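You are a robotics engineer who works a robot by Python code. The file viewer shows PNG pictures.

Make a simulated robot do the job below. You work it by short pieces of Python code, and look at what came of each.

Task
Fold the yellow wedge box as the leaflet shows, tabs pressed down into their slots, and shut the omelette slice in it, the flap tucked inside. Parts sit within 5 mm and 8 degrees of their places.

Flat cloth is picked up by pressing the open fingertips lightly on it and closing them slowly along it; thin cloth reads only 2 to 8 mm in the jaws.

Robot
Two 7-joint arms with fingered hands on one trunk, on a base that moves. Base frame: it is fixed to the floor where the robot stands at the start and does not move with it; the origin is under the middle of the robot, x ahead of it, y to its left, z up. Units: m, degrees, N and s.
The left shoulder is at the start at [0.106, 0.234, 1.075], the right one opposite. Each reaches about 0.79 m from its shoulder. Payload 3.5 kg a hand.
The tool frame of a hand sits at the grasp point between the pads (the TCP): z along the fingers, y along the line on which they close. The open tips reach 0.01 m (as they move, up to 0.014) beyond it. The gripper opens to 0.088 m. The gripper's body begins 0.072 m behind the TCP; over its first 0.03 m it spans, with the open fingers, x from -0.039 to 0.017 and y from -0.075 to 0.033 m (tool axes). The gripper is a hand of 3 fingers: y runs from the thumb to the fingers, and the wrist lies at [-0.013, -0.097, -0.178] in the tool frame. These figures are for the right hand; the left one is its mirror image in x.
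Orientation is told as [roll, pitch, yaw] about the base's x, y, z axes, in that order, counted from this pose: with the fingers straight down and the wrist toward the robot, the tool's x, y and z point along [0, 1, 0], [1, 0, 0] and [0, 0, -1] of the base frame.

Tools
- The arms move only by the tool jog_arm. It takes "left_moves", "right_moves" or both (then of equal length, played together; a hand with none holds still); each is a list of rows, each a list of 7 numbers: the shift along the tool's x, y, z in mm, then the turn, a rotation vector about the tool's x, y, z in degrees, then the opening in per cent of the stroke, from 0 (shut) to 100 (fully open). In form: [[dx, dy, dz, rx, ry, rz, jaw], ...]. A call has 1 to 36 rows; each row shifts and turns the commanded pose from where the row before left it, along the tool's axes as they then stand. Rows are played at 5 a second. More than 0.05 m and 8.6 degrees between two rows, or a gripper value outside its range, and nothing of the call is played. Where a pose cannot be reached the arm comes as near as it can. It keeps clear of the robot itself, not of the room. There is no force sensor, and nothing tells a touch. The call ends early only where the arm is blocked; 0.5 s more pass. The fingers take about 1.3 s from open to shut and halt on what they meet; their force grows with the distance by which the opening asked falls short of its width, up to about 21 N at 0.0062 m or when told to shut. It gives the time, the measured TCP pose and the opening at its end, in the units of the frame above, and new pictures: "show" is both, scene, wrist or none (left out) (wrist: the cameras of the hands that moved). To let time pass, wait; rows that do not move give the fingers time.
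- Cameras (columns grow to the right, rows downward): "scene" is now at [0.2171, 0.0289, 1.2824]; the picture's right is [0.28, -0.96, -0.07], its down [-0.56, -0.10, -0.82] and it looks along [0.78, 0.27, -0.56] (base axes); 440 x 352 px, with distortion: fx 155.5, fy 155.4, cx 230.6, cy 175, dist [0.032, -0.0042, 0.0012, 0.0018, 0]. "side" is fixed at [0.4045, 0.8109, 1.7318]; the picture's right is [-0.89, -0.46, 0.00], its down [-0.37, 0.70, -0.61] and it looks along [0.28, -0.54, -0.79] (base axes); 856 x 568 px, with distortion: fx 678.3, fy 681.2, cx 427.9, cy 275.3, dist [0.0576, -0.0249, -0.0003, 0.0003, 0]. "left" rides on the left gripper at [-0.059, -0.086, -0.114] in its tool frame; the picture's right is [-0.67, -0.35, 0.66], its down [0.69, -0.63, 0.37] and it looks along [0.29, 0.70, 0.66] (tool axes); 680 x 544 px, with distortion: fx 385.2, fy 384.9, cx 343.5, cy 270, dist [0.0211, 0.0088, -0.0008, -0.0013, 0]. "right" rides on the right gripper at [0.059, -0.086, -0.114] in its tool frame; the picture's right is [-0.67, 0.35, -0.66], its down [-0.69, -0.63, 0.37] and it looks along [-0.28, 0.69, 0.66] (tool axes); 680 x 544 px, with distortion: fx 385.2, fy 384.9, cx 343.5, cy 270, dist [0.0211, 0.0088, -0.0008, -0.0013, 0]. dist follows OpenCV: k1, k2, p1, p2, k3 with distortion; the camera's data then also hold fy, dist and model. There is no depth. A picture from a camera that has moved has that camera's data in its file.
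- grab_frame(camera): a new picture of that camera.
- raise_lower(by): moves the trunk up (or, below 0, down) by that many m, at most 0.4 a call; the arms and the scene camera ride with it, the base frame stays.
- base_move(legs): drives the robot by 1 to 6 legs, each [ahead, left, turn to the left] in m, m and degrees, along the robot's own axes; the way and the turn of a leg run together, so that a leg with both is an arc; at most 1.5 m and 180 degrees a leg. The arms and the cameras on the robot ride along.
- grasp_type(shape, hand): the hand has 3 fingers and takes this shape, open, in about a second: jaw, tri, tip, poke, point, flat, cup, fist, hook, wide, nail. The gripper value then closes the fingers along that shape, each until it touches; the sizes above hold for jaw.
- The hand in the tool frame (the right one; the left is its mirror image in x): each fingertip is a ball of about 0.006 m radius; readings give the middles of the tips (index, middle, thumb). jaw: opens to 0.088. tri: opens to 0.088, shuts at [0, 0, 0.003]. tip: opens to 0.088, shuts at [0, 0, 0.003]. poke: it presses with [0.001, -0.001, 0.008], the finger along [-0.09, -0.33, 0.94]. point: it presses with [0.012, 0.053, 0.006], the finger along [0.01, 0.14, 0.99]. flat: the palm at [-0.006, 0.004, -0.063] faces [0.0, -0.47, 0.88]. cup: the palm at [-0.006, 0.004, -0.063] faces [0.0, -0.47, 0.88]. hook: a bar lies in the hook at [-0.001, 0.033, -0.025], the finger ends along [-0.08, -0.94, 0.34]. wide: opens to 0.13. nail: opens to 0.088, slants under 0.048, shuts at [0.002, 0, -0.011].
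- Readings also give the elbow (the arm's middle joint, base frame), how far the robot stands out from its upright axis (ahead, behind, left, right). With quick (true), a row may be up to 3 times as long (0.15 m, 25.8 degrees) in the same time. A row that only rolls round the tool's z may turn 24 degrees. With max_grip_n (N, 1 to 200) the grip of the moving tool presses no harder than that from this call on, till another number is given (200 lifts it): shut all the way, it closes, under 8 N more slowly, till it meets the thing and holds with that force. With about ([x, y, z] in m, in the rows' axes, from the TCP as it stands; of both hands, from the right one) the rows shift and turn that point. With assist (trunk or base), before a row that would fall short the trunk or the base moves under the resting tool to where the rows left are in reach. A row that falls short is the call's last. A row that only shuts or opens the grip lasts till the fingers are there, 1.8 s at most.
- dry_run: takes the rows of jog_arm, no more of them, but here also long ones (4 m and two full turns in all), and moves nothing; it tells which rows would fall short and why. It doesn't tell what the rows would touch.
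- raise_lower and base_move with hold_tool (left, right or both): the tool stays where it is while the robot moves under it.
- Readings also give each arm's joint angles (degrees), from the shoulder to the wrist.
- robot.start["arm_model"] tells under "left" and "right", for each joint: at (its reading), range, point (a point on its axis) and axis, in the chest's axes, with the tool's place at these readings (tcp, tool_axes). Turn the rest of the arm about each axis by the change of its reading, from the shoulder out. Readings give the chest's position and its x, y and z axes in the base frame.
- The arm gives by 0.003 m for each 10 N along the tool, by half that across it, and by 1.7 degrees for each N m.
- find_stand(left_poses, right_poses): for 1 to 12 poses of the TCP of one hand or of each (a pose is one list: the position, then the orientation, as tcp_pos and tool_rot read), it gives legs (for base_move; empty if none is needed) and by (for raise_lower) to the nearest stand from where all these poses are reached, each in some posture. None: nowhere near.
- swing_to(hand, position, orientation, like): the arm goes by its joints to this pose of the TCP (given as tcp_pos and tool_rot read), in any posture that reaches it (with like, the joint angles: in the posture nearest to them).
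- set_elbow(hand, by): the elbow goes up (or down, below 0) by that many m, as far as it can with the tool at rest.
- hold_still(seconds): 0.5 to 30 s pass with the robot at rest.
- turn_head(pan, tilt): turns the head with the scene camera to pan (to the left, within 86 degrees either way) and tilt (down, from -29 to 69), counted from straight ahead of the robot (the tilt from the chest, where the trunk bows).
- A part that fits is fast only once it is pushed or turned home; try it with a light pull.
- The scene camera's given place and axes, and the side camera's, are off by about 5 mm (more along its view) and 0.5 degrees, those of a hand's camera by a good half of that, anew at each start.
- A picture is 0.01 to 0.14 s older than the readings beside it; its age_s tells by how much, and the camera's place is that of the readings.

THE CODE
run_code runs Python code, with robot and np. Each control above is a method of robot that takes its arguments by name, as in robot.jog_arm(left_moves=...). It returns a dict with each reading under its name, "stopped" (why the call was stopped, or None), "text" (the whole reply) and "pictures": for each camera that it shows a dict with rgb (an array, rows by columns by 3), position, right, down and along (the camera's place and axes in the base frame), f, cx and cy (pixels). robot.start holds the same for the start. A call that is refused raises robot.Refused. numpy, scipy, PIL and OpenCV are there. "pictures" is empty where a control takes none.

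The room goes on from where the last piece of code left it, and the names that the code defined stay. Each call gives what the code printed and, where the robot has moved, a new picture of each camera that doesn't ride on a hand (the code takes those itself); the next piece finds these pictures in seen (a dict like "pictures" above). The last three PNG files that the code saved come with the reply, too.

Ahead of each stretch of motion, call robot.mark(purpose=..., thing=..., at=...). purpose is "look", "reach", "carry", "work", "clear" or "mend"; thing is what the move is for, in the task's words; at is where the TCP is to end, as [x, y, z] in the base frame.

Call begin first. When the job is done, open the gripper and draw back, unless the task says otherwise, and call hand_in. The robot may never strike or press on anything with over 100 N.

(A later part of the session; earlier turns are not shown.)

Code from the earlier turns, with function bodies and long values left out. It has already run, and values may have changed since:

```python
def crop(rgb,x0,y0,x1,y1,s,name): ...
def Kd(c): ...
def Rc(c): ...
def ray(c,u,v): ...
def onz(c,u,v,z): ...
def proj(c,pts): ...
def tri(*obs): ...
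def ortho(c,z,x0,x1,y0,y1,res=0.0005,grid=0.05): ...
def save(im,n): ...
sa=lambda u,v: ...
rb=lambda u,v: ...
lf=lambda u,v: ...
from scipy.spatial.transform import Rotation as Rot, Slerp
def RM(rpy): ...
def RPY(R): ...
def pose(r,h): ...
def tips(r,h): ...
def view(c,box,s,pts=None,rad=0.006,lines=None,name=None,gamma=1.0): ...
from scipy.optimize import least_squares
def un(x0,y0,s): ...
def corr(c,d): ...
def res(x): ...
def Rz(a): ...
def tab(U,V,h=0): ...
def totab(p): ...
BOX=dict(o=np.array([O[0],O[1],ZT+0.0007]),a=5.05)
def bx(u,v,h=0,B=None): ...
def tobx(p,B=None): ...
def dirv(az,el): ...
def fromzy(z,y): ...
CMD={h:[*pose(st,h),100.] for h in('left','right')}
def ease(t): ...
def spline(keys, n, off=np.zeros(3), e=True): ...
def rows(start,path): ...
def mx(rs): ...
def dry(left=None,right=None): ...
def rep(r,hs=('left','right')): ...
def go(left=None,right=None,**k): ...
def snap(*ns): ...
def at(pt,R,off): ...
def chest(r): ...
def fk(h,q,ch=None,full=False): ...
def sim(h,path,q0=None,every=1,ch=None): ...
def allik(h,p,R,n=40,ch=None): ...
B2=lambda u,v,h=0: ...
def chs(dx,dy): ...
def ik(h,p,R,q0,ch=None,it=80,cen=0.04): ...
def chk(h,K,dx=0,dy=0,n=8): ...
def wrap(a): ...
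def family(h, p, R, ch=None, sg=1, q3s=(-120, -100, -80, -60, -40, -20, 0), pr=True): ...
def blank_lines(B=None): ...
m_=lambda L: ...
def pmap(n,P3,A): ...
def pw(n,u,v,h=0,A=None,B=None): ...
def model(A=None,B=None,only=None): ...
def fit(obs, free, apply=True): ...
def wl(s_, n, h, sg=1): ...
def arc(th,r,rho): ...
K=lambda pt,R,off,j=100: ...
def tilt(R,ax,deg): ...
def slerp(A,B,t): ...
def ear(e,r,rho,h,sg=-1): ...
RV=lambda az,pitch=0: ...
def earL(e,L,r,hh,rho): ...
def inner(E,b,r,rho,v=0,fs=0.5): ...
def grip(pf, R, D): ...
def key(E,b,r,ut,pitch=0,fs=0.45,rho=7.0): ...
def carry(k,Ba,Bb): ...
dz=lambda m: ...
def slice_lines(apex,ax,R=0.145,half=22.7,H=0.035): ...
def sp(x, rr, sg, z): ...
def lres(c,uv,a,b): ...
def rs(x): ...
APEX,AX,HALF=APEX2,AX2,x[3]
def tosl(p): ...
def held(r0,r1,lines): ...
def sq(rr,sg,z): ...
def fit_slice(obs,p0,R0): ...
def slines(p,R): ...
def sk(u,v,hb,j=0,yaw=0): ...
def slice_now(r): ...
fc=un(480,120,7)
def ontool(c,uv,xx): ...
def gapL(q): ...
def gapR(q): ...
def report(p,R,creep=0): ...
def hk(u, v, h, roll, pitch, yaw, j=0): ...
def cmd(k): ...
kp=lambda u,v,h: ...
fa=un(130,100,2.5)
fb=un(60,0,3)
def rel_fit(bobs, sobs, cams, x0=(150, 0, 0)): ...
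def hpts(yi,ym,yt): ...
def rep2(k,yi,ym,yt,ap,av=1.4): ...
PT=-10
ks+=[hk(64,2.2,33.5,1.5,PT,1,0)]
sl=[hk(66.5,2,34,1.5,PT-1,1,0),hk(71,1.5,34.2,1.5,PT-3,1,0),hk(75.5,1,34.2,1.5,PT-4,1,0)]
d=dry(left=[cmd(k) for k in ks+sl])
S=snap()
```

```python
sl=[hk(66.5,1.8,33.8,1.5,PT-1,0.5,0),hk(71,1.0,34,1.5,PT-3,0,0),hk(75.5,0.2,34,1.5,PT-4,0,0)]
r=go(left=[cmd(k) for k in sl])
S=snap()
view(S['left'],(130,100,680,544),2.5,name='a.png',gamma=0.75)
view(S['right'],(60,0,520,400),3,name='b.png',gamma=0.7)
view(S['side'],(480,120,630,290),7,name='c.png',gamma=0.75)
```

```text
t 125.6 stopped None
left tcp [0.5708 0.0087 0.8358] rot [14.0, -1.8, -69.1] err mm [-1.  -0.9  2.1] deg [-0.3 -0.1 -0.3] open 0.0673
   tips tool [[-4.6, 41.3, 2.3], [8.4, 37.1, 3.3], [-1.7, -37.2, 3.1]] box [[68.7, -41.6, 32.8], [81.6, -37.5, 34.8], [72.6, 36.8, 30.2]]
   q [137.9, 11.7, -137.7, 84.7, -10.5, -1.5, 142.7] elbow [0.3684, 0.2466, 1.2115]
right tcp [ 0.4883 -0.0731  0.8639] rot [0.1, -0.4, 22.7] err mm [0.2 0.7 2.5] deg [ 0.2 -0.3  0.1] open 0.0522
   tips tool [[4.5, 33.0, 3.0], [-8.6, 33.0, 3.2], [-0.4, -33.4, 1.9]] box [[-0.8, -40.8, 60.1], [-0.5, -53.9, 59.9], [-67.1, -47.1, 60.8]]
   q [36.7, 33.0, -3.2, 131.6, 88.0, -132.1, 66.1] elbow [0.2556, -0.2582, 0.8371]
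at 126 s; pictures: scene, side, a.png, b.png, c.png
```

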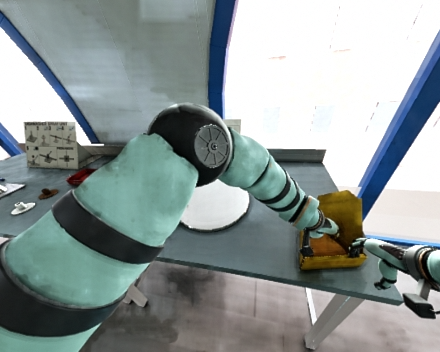

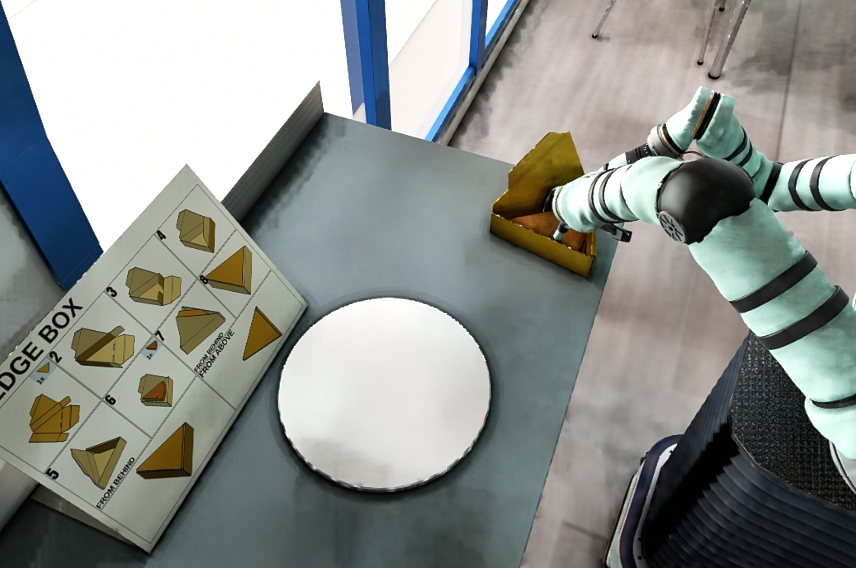

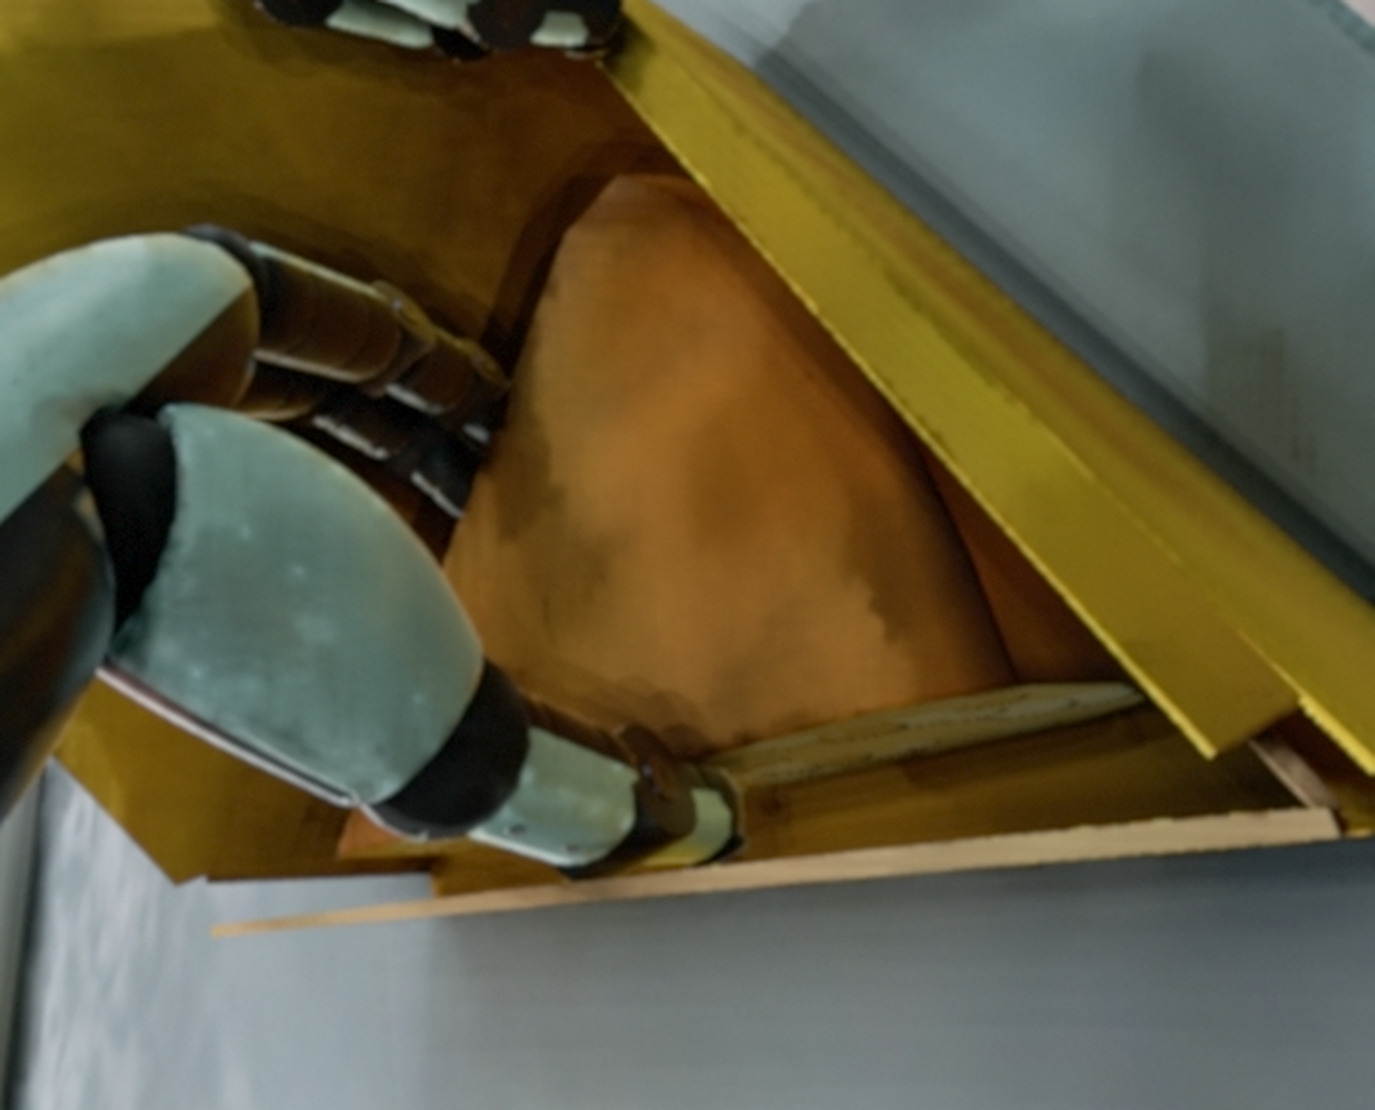

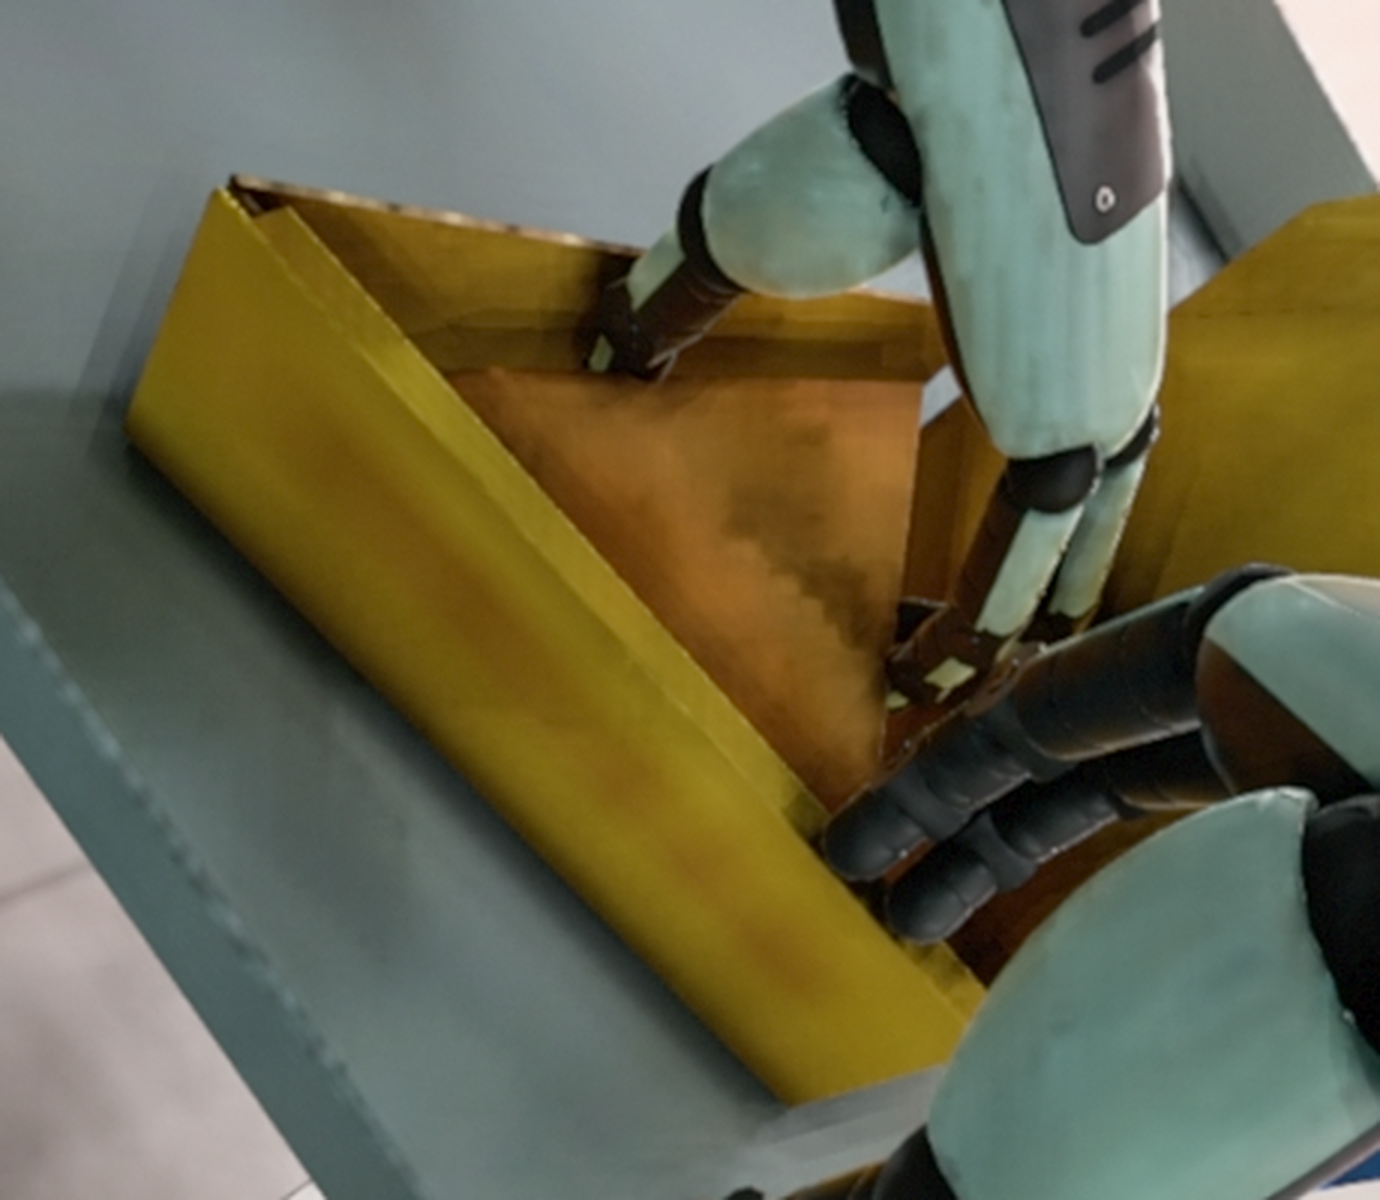

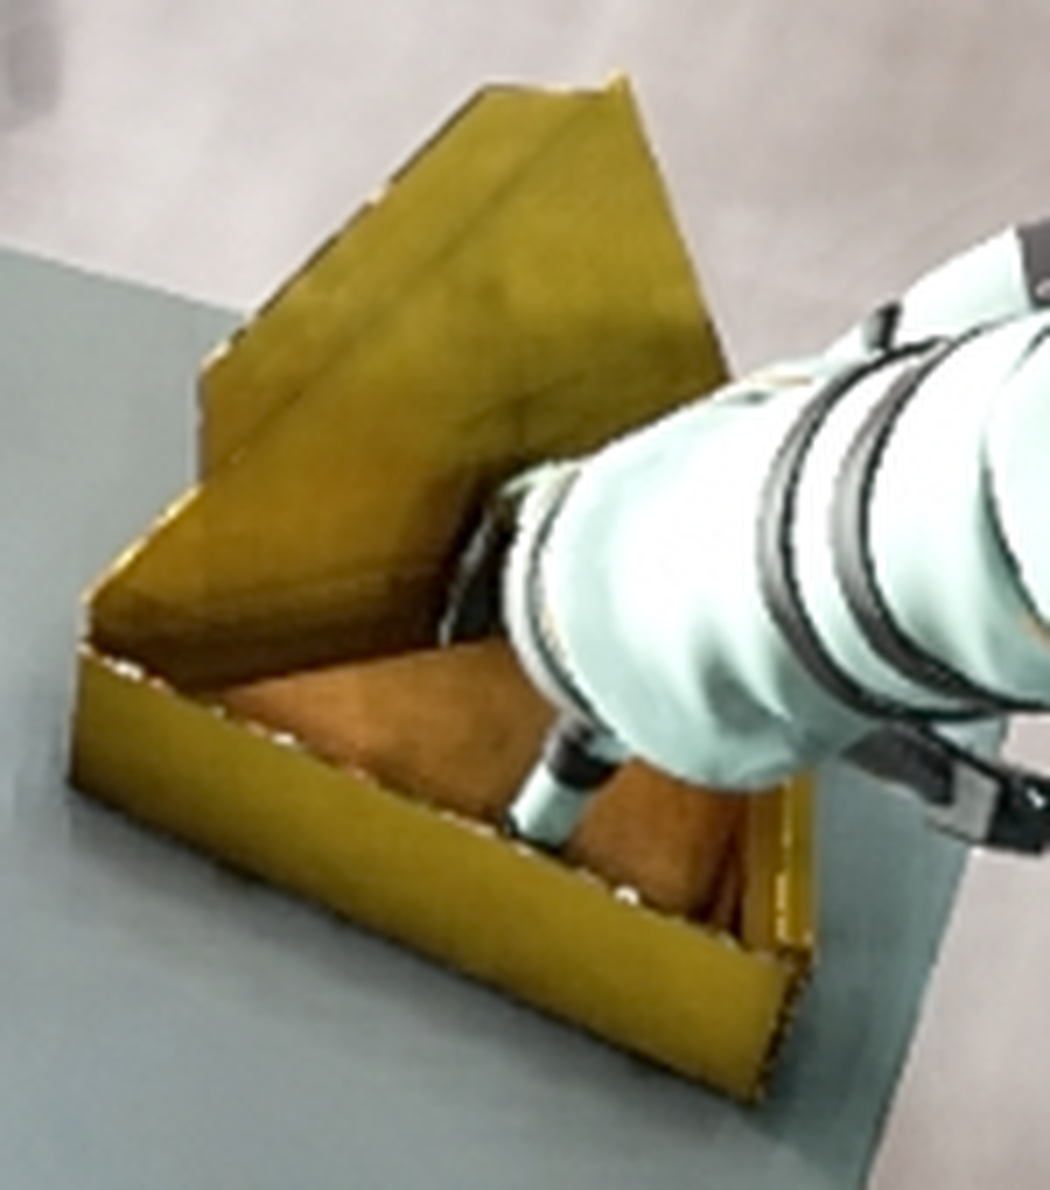

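```python
cl,cr,cs_=S['left'],S['right'],S['side']
bobs=[(cl,fa(212,934),'L',(196.2,51.8)),(cl,fa(1335,822),'L',(21.2,129.7)),(cl,fa(1210,758),'S',(-60.9,75.5)),(cl,fa(1370,772),'E',(-55.2,80.3)),
 (cr,fb(127,428),'E',(-2,80.3)),(cr,fb(790,1103),'E',(-2,-80.3)),(cr,fb(220,188),'E',(-55.2,80.3)),(cr,fb(235,179),'L',(21.2,129.7)),
 (cs_,fc(72,778),'floor',(175,3.8)),(cs_,fc(757,1100),'floor',(0,81.8)),(cs_,fc(82,647),'L',(196.2,51.8)),(cs_,fc(622,72),'lid',(138.1,-226.9))]
A_,B_=fit(bobs,['x','y','a','L','lid','E'],apply=True); a_=BOX['a']
xs=rel_fit(bobs[:-1],[(cl,fa(336,856),'at'),(cl,fa(620,175),'rc'),(cl,fa(1018,680),'lc'),(cl,fa(500,410),('at','rs')),(cr,fb(923,381),'at'),(cr,fb(495,369),('at','ls')),(cr,fb(882,750),('at','rs')),(cs_,fc(208,692),'at')],[cl,cr,cs_])
rep(r)
```

```text
res [ 0.2 -1.5  0.  -0.2  0.7 -2.  -1.7  0.2 -0.2 -2.1  0.7 -4.2 -0.8 -2.4 -1.7 -2.  -0.7  0.9 -0.9  0.1  0.3 -0.3 -0.7  0.5]
box [ 0.5082 -0.0168  0.801 ] table [ 50.2 140.8   0.5] a 18.8 {'L': 90.5, 'R': 90.7, 'eL': 114.0, 'eR': 114.0, 'lid': -6.6, 'flap': 0.0, 'E': 88.1, 'S': 85.0, 'I': 95.0}
res [ 0.  -1.2  0.4  0.6  0.9 -1.3 -1.2  1.   0.3  0.3  2.3 -0.8  0.1 -0.1 -0.9  0.3 -0.   0.6 -0.1 -0.2  1.  -0.6  0.1 -0.2 -1.  -0.2  0.1 -0.2 -0.2  0.   0.4
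 -0.4 -1.  -1.8  0.4 -0.   0.1  0.  -0.5 -1.   0.5 -0.5 -0.4  0.2  0.3]
apex u,v,yaw,top [146.6   3.9   0.2  38.3] cam shifts [-0.   0.1  0.1 -0.9 -1.9  1.  -1.  -0.8  0.5]
t 125.6 stopped None
left tcp [0.5708 0.0087 0.8358] rot [14.0, -1.8, -69.1] err mm [-1.  -0.9  2.1] deg [-0.3 -0.1 -0.3] open 0.0673
   tips tool [[-4.6, 41.3, 2.3], [8.4, 37.1, 3.3], [-1.7, -37.2, 3.1]] box [[65.1, -37.5, 32.8], [77.8, -32.8, 34.8], [65.2, 41.0, 30.2]]
   q [137.9, 11.7, -137.7, 84.7, -10.5, -1.5, 142.7] elbow [0.3684, 0.2466, 1.2115]
right tcp [ 0.4883 -0.0731  0.8639] rot [0.1, -0.4, 22.7] err mm [0.2 0.7 2.5] deg [ 0.2 -0.3  0.1] open 0.0522
   tips tool [[4.5, 33.0, 3.0], [-8.6, 33.0, 3.2], [-0.4, -33.4, 1.9]] box [[-4.3, -40.1, 60.1], [-3.4, -53.2, 59.9], [-70.2, -49.5, 60.8]]
   q [36.7, 33.0, -3.2, 131.6, 88.0, -132.1, 66.1] elbow [0.2556, -0.2582, 0.8371]
at 126 s; pictures: none, as the robot has not moved
```

```python
k0=tuple(CMD['left'])
def dl(du,dv,dh,j=0,k=None): 
    k=k or k0; return (k[0]+Rz(a_)@np.array([du,dv,dh])/1000,k[1],j)
kr=tuple(CMD['right']); kr2=dl(0,0,-1,60,kr)
mv=[dl(-1,-0.3,2.5),dl(0,-0.8,5),dl(4,-2,5.5),dl(8.5,-3.3,5),dl(9.5,-3.5,2.5)]
robot.mark(purpose='mend',thing='omelette slice (slide it to its place)',at=[float(v) for v in mv[-1][0]])
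r=go(left=mv,right=[kr2]*5)
S=snap()
view(S['left'],(130,100,680,544),2.5,name='a.png',gamma=0.75)
view(S['right'],(60,0,520,400),3,name='b.png',gamma=0.7)
view(S['side'],(480,120,630,290),7,name='c.png',gamma=0.75)
```

```text
t 127.7 stopped None
left tcp [0.5834 0.0089 0.8377] rot [14.0, -1.7, -68.8] err mm [ 1.5 -0.5  1.5] deg [-0.2 -0.1  0. ] open 0.0654
   tips tool [[-5.0, 40.2, 3.3], [8.4, 36.0, 2.7], [-0.1, -37.8, 2.9]] box [[77.1, -40.3, 33.5], [89.8, -35.5, 37.2], [78.5, 37.8, 32.7]]
   q [136.8, 12.0, -137.4, 82.1, -11.0, 0.7, 141.4] elbow [0.3713, 0.2511, 1.2079]
right tcp [ 0.4889 -0.0726  0.8612] rot [0.3, 0.1, 22.6] err mm [0.8 1.2 0.8] deg [0.2 0.2 0. ] open 0.0515
   tips tool [[5.1, 32.0, 2.0], [-8.9, 31.9, 3.1], [-0.4, -33.4, 1.9]] box [[-4.6, -39.3, 58.2], [-3.8, -53.3, 57.0], [-69.5, -49.2, 58.4]]
   q [36.7, 33.1, -3.6, 131.4, 88.1, -132.2, 66.4] elbow [0.2556, -0.2582, 0.8371]
at 128 s; pictures: scene, side, a.png, b.png, c.png
```

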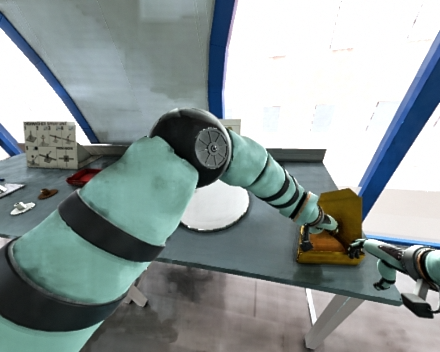

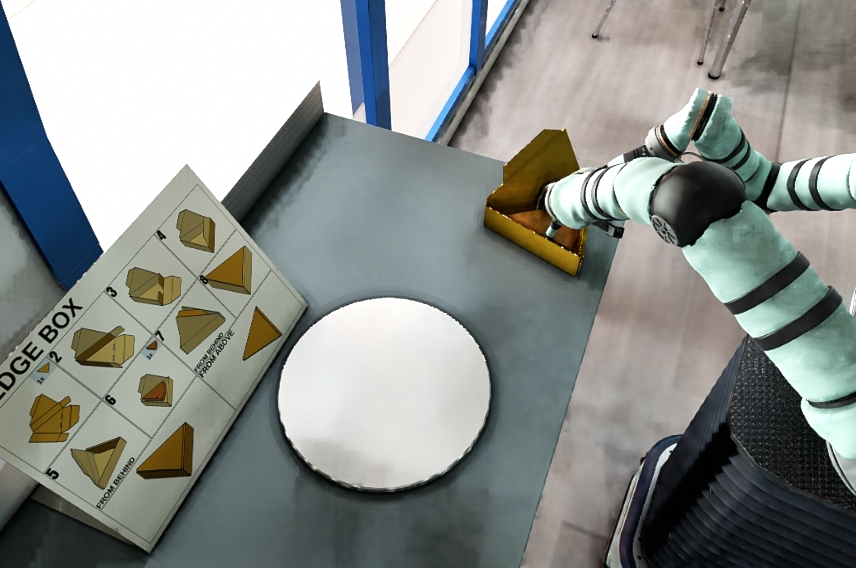

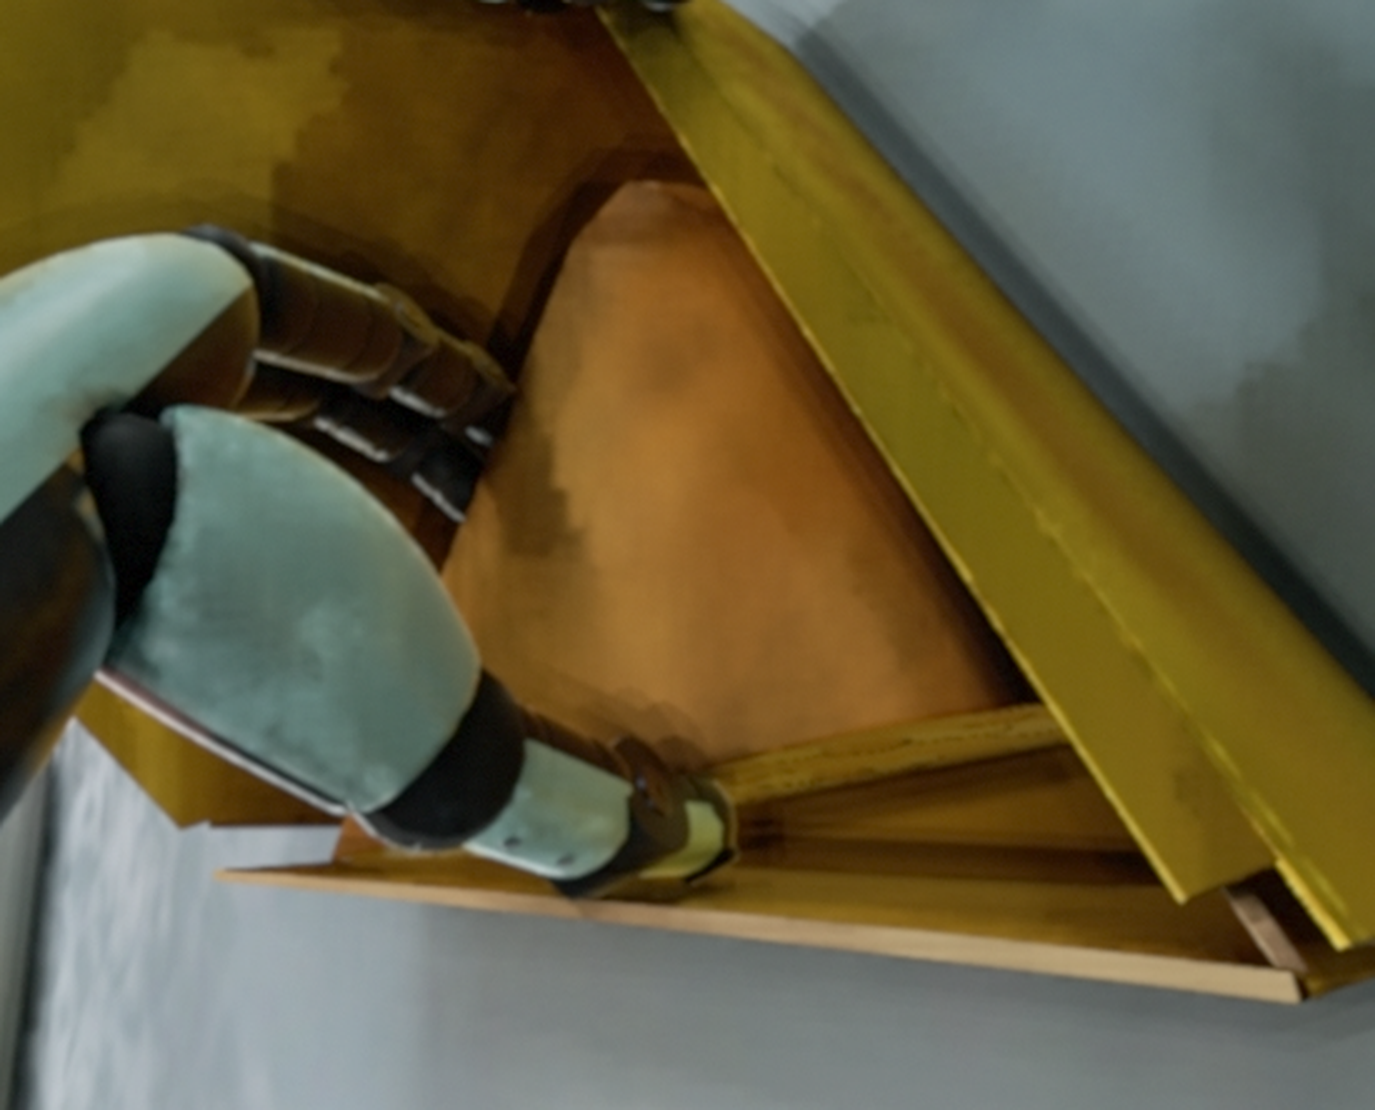

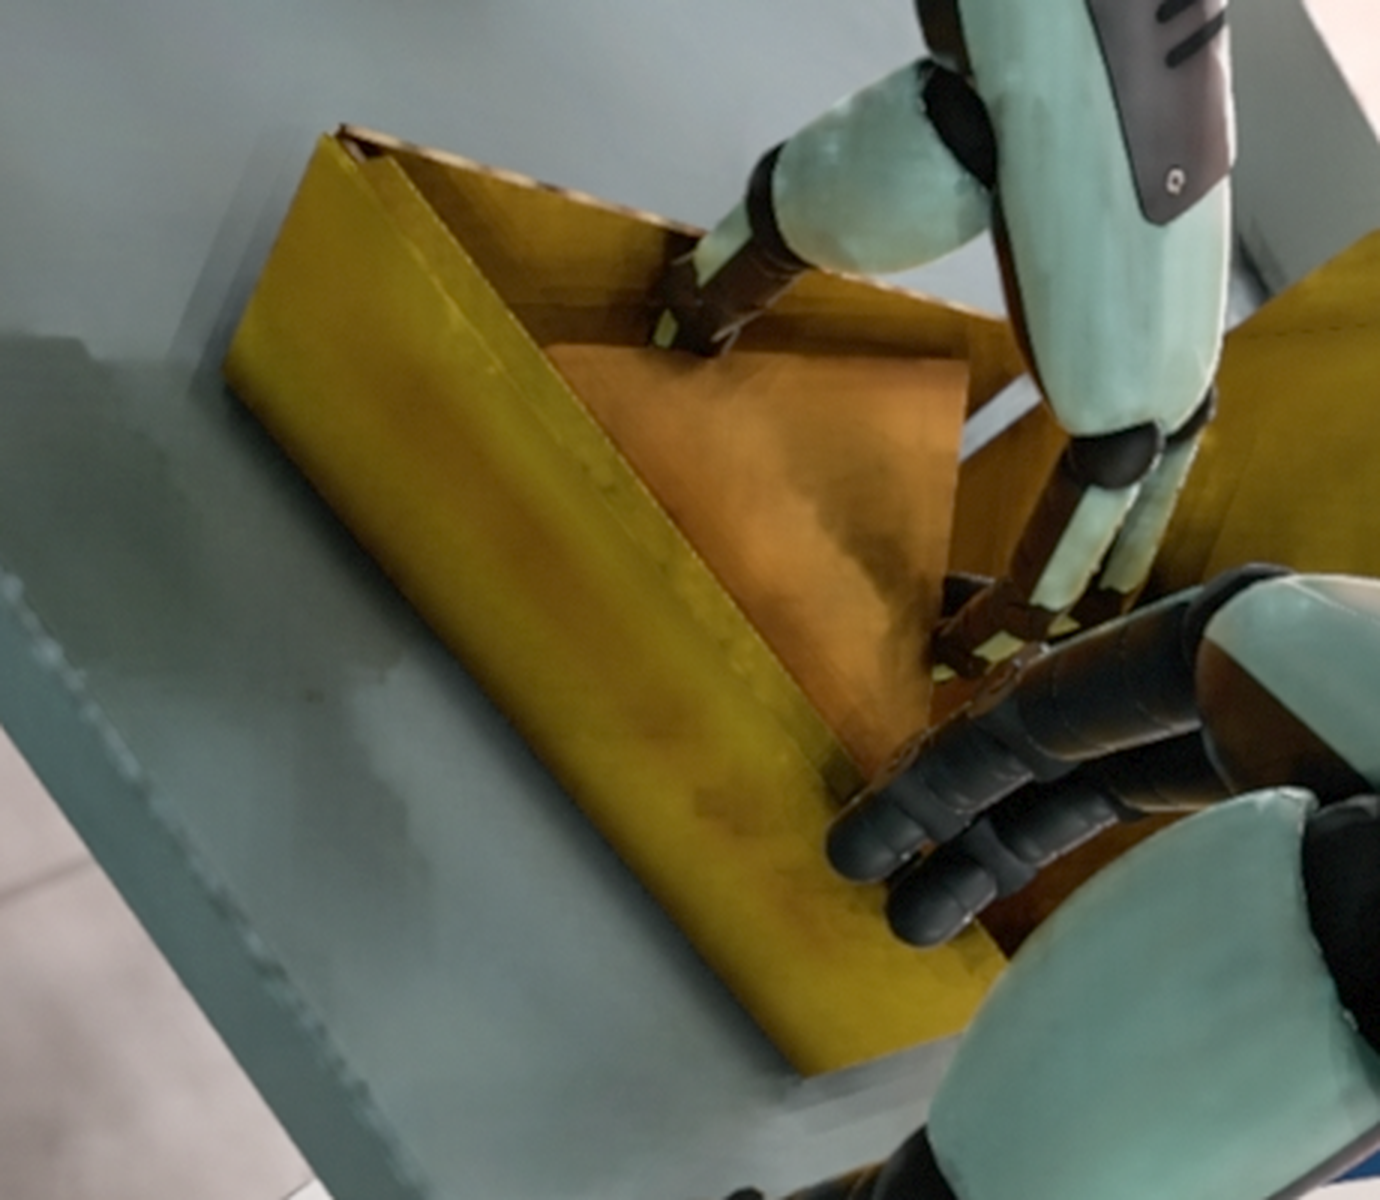

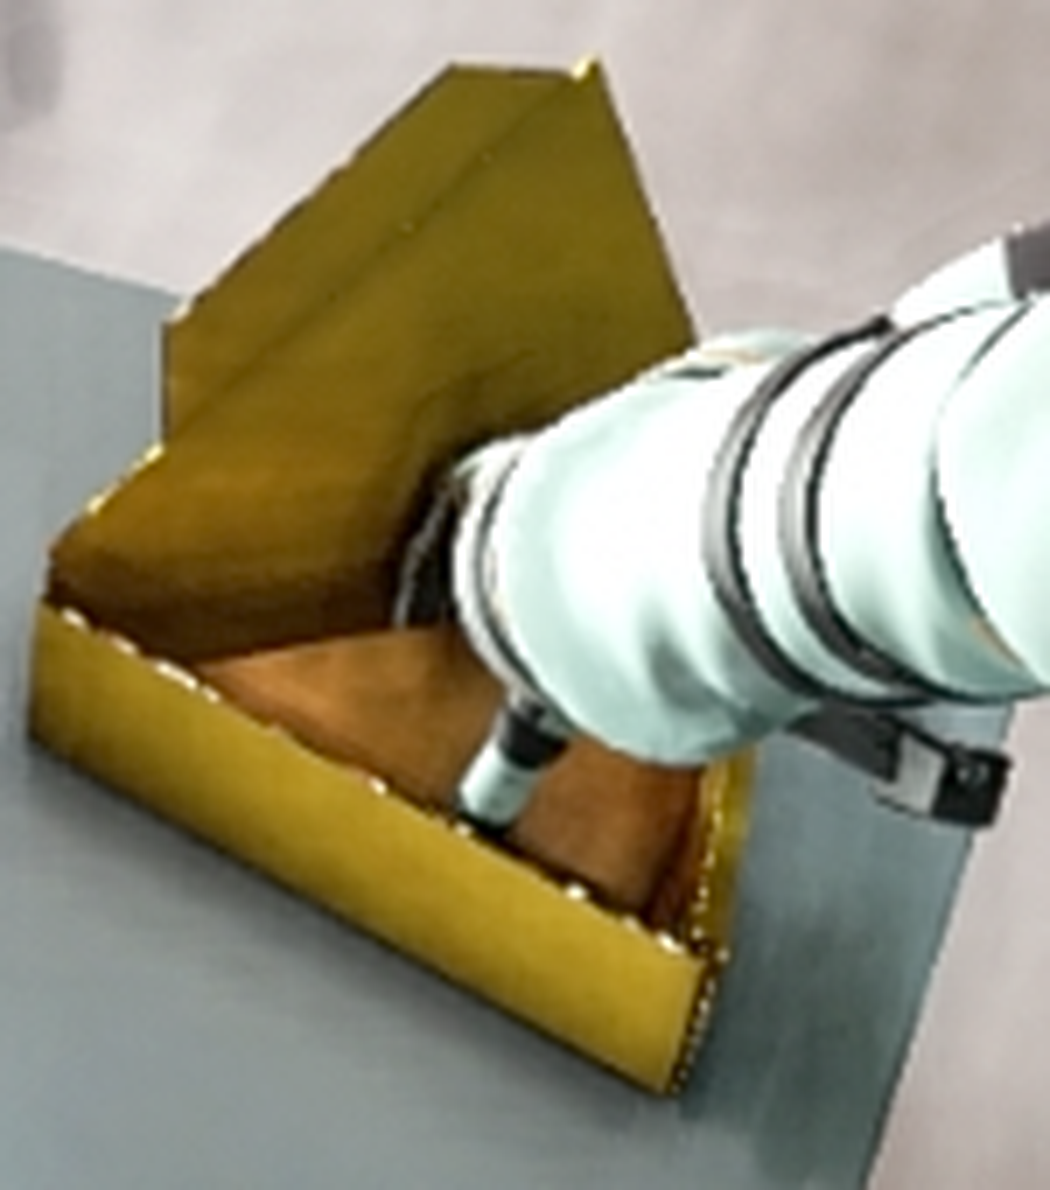

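```python
cl,cr,cs_=S['left'],S['right'],S['side']
bobs=[(cl,fa(217,876),'L',(196.2,51.8)),(cl,fa(1298,986),'L',(21.2,129.7)),(cl,fa(1182,902),'S',(-60.9,75.5)),(cl,fa(1342,950),'E',(-55.2,80.3)),
 (cr,fb(222,370),'E',(-2,80.3)),(cr,fb(808,1076),'E',(-2,-80.3)),(cr,fb(326,134),'E',(-55.2,80.3)),(cr,fb(344,127),'L',(21.2,129.7)),
 (cs_,fc(30,730),'floor',(175,3.8)),(cs_,fc(667,1093),'floor',(0,81.8)),(cs_,fc(43,597),'L',(196.2,51.8)),(cs_,fc(596,58),'lid',(138.1,-226.9))]
A_,B_=fit(bobs,['x','y','a','L','lid','E'],apply=True); a_=BOX['a']
xs=rel_fit(bobs[:-1],[(cl,fa(333,861),'at'),(cl,fa(630,181),'rc'),(cl,fa(1000,705),('at','ls')),(cl,fa(505,415),('at','rs')),(cr,fb(969,362),'at'),(cr,fb(560,344),('at','ls')),(cr,fb(928,725),('at','rs')),(cs_,fc(180,668),'at')],[cl,cr,cs_])
rep(r)
ph,Rh=pose(r,'left'); print('hand',tobx(ph).round(1),Rot.from_matrix(Rz(-a_)@Rh@RM([0,0,-90]).T).as_euler('xyz',degrees=True).round(1))
rep2((ph,Rh),40.2,36,37.8,xs[0],xs[1])
```

```text
res [-2.3 -2.2  2.   0.3  2.  -0.4 -0.7  0.3  4.   0.1  2.1 -2.5  3.9 -0.1  1.8  1.1 -0.5  0.5 -0.1  0.1 -0.1 -0.5 -0.4  0.2]
box [ 0.5197 -0.0116  0.801 ] table [ 62.1 145.    0.5] a 13.2 {'L': 90.7, 'R': 90.7, 'eL': 114.0, 'eR': 114.0, 'lid': -6.6, 'flap': 0.0, 'E': 88.1, 'S': 85.0, 'I': 95.0}
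res [-0.5 -2.   0.7  0.3  1.5  0.1 -2.3  0.4  0.9  0.6  1.2  0.   0.5 -0.5 -1.4  0.6  0.2  0.2  0.6 -0.2  0.6 -0.8  1.5 -0.9 -2.1 -0.3  0.1 -0.1 -0.9  0.4 -1.8
 -0.6 -4.7  1.   0.3  0.  -0.6 -1.1 -0.4  0.3 -0.5 -0.4  0.2  1. ]
apex u,v,yaw,top [146.   13.4   5.2  39.7] cam shifts [ 0.6  0.1 -1.2 -2.1 -0.7  0.7 -0.9 -0.9  0.3]
t 127.7 stopped None
left tcp [0.5834 0.0089 0.8377] rot [14.0, -1.7, -68.8] err mm [ 1.5 -0.5  1.5] deg [-0.2 -0.1  0. ] open 0.0654
   tips tool [[-5.0, 40.2, 3.3], [8.4, 36.0, 2.7], [-0.1, -37.8, 2.9]] box [[68.4, -35.0, 33.5], [80.5, -29.0, 37.2], [62.1, 42.9, 32.7]]
   q [136.8, 12.0, -137.4, 82.1, -11.0, 0.7, 141.4] elbow [0.3713, 0.2511, 1.2079]
right tcp [ 0.4889 -0.0726  0.8612] rot [0.3, 0.1, 22.6] err mm [0.8 1.2 0.8] deg [0.2 0.2 0. ] open 0.0515
   tips tool [[5.1, 32.0, 2.0], [-8.9, 31.9, 3.1], [-0.4, -33.4, 1.9]] box [[-13.1, -42.1, 58.2], [-10.9, -55.9, 57.0], [-76.7, -58.2, 58.4]]
   q [36.7, 33.1, -3.6, 131.4, 88.1, -132.2, 66.4] elbow [0.2556, -0.2582, 0.8371]
hand [66.7  5.4 36.7] [ -1.8 -14.    8.5]
mPIP -1.7@79 | mDIP 3.7@53 | mtip 7.3@35 | iDIP 9.5@51 | itip 7.3@33 | tnail 0.2@32 | tIP 0.8@58 
      i off 15.1 deep 4.5 | m off 14.4 deep 1.8 | t off -4.8 deep 5.1
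at 128 s; pictures: none, as the robot has not moved
```

```python
def rk(u,v,h,beta,j,yaw=0): # TCP in box mm; beta: fingers point forward of straight down
    return (bx(u,v,h),Rz(a_+yaw)@Rot.from_euler('y',-beta,degrees=True).as_matrix()@RM([0,0,0]),j)
def rtips(k):
    y=(6.3+k[2]*0.875/2)/1000; return tobx(np.array([k[0]+k[1]@np.array(t) for t in[(0.005,y,0.003),(-0.009,y,0.003),(0,-y,0.003)]])).round(1).tolist()
rb=np.array([0.0005,0.0005,-0.0005])-Rz(a_)@np.array([0.0015,0,0])   # reading against pictures
rc=lambda k:(k[0]-rb,k[1],k[2])
kr=tuple(CMD['right']); print(tobx(kr[0]))
VP=-40
keys=[rk(-38,-52,67,6,55,8),rk(-18,-45,69,18,42,4),rk(-4,VP,64,28,30,0)]
pr=spline([kr]+[rc(k) for k in keys],6)
fin=[rk(-2.5,VP,55,28,27),rk(-2.5,VP,49.5,28,24),rk(-2.5,VP,49.5,28,0)]
for k in keys+fin: print(rtips(k))
k0=tuple(CMD['left']); kl=dl(0,0,-1.5,0,k0)
d=dry(left=[kl]*9,right=pr+[rc(k) for k in fin])
```

```text
[-44.8822 -53.325   59.4   ]
[[-8.5, -42.8, 67.2], [-6.5, -56.7, 67.2], [-67.6, -56.2, 60.8]]
[[6.0, -38.3, 73.8], [7.0, -52.3, 73.8], [-40.5, -46.6, 58.5]]
[[14.6, -35.0, 70.5], [14.6, -49.0, 70.5], [-19.7, -40.0, 52.2]]
[[14.9, -35.0, 60.9], [14.9, -49.0, 60.9], [-17.1, -40.0, 43.8]]
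[[13.7, -35.0, 54.7], [13.7, -49.0, 54.7], [-15.9, -40.0, 39.0]]
[[4.5, -35.0, 49.8], [4.5, -49.0, 49.8], [-6.7, -40.0, 43.9]]
{'left_moves': (9, (np.float64(1.5), np.float64(0.0))), 'right_moves': (9, (np.float64(11.1), np.float64(6.4)))}
every row is in reach
left fingertips at the last pose, as now bent (base frame): [[0.593, -0.03, 0.833], [0.605, -0.021, 0.836], [0.57, 0.045, 0.832]]
right fingertips at the last pose, as now bent (base frame): [[0.556, -0.038, 0.864], [0.559, -0.052, 0.864], [0.501, -0.057, 0.834]]
at 128 s; pictures: scene, side
```

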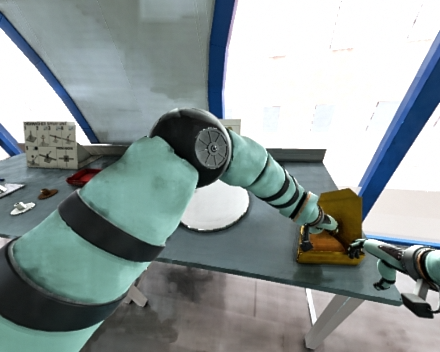

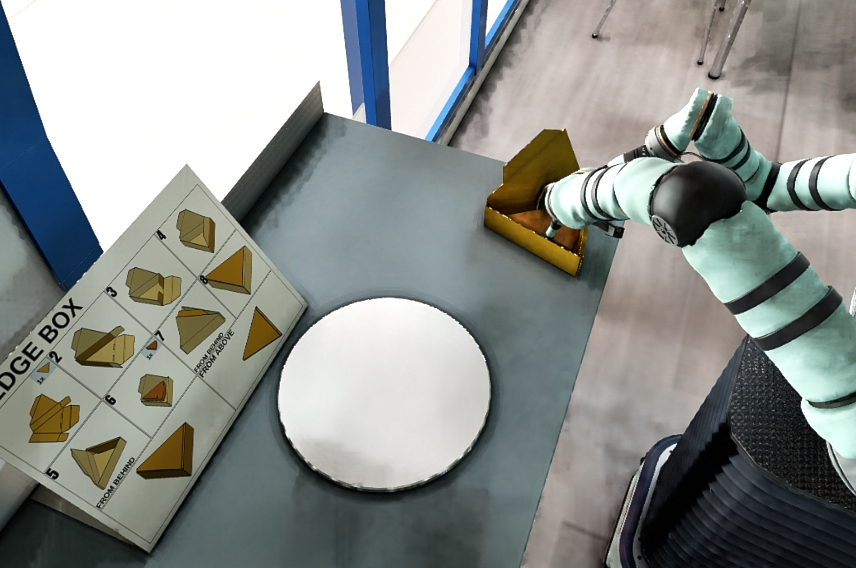

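```python
TH=np.array([0,-0.05,0.0013]); IX=np.array([0.005,0.0487,0.002])
def two_pt(pt,pi,a=TH,b=IX):
    # orientation with no side roll that puts tool point a on pt and b toward pi
    def mk(x): return Rz(a_+x[0])@Rot.from_euler('y',-x[1],degrees=True).as_matrix()@RM([0,0,0])
    d=(pi-pt)/np.linalg.norm(pi-pt); so=least_squares(lambda x:mk(x)@(b-a)/np.linalg.norm(b-a)-d,[0,10]); R=mk(so.x); return R,so.x
Rq,xq=two_pt(bx(13,42,40.5),bx(109.8,32.5,57.8)); print(xq)
kq=lambda u,v,h,j=100:K(bx(u,v,h),Rq,TH,j)
ph,Rh=pose(r,'left'); k0=tuple(CMD['left'])
pl0=[(k0[0],k0[1],79)]
up=[dl(0,0,7,79,k0),dl(-2,0,18,79,k0),dl(-3,2,30,79,k0)]
park=hk(105,150,105,0,0,8,90)
pl=up+spline([up[-1],hk(70,45,92,2,-8,8,82),park],9)
kr=tuple(CMD['right'])
pr=[kr,dl(-1,0,4,60,kr),dl(-2,0,9,62,kr)]+[dl(-2,0,13,66,kr)]+spline([dl(-2,0,13,66,kr),rk(0,-20,84,6,85,0),kq(11,38,68),kq(13,42,63.5)],10)
d=dry(left=pl0+pl,right=[kr]+pr+[kq(13,42,39)])
```

```text
[-8.5506 10.5048]
{'left_moves': (16, (np.float64(22.2), np.float64(2.6))), 'right_moves': (16, (np.float64(24.5), np.float64(3.2)))}
every row is in reach
left fingertips at the last pose, as now bent (base frame): [[0.598, 0.119, 0.904], [0.61, 0.128, 0.904], [0.574, 0.194, 0.904]]
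right fingertips at the last pose, as now bent (base frame): [[0.604, 0.046, 0.854], [0.605, 0.032, 0.854], [0.54, 0.034, 0.843]]
at 128 s; pictures: scene, side
```

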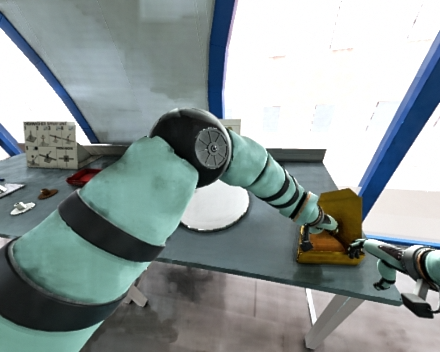

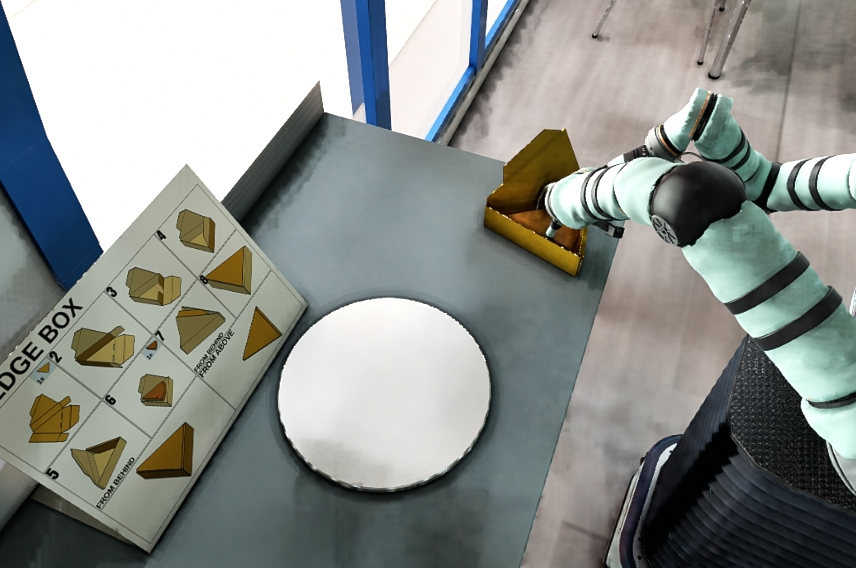

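```python
robot.mark(purpose='clear',thing='omelette slice',at=[float(v) for v in park[0]])
r=go(left=pl0+up,right=[kr]+pr[:3])
S=snap()
view(S['left'],(130,100,680,544),2.5,name='a.png',gamma=0.75)
view(S['right'],(60,0,520,400),3,name='b.png',gamma=0.7)
view(S['side'],(470,120,620,290),7,name='c.png',gamma=0.75)
```

```text
t 129.0 stopped None
left tcp [0.5791 0.0108 0.8665] rot [14.0, -1.7, -69.0] err mm [0.6 0.2 0.3] deg [-0.2 -0.1 -0.2] open 0.0704
   tips tool [[-4.9, 41.6, 2.8], [9.0, 40.2, 4.5], [0.1, -41.1, 3.8]] box [[64.6, -33.6, 62.8], [78.2, -30.3, 64.5], [58.4, 49.0, 60.6]]
   q [140.9, 14.1, -136.9, 84.4, -10.5, 3.3, 140.7] elbow [0.3617, 0.2546, 1.2303]
right tcp [ 0.4867 -0.0723  0.8705] rot [0.2, 0.1, 22.6] err mm [0.5 1.9 1.1] deg [0.1 0.2 0. ] open 0.0524
   tips tool [[5.3, 33.1, 2.6], [-8.7, 33.4, 2.3], [-0.4, -33.4, 1.9]] box [[-14.1, -40.9, 66.9], [-11.6, -54.7, 67.1], [-78.8, -57.4, 67.7]]
   q [37.9, 35.0, -3.8, 132.0, 90.8, -133.1, 69.0] elbow [0.2598, -0.2648, 0.8443]
at 129 s; pictures: scene, side, a.png, b.png, c.png
```

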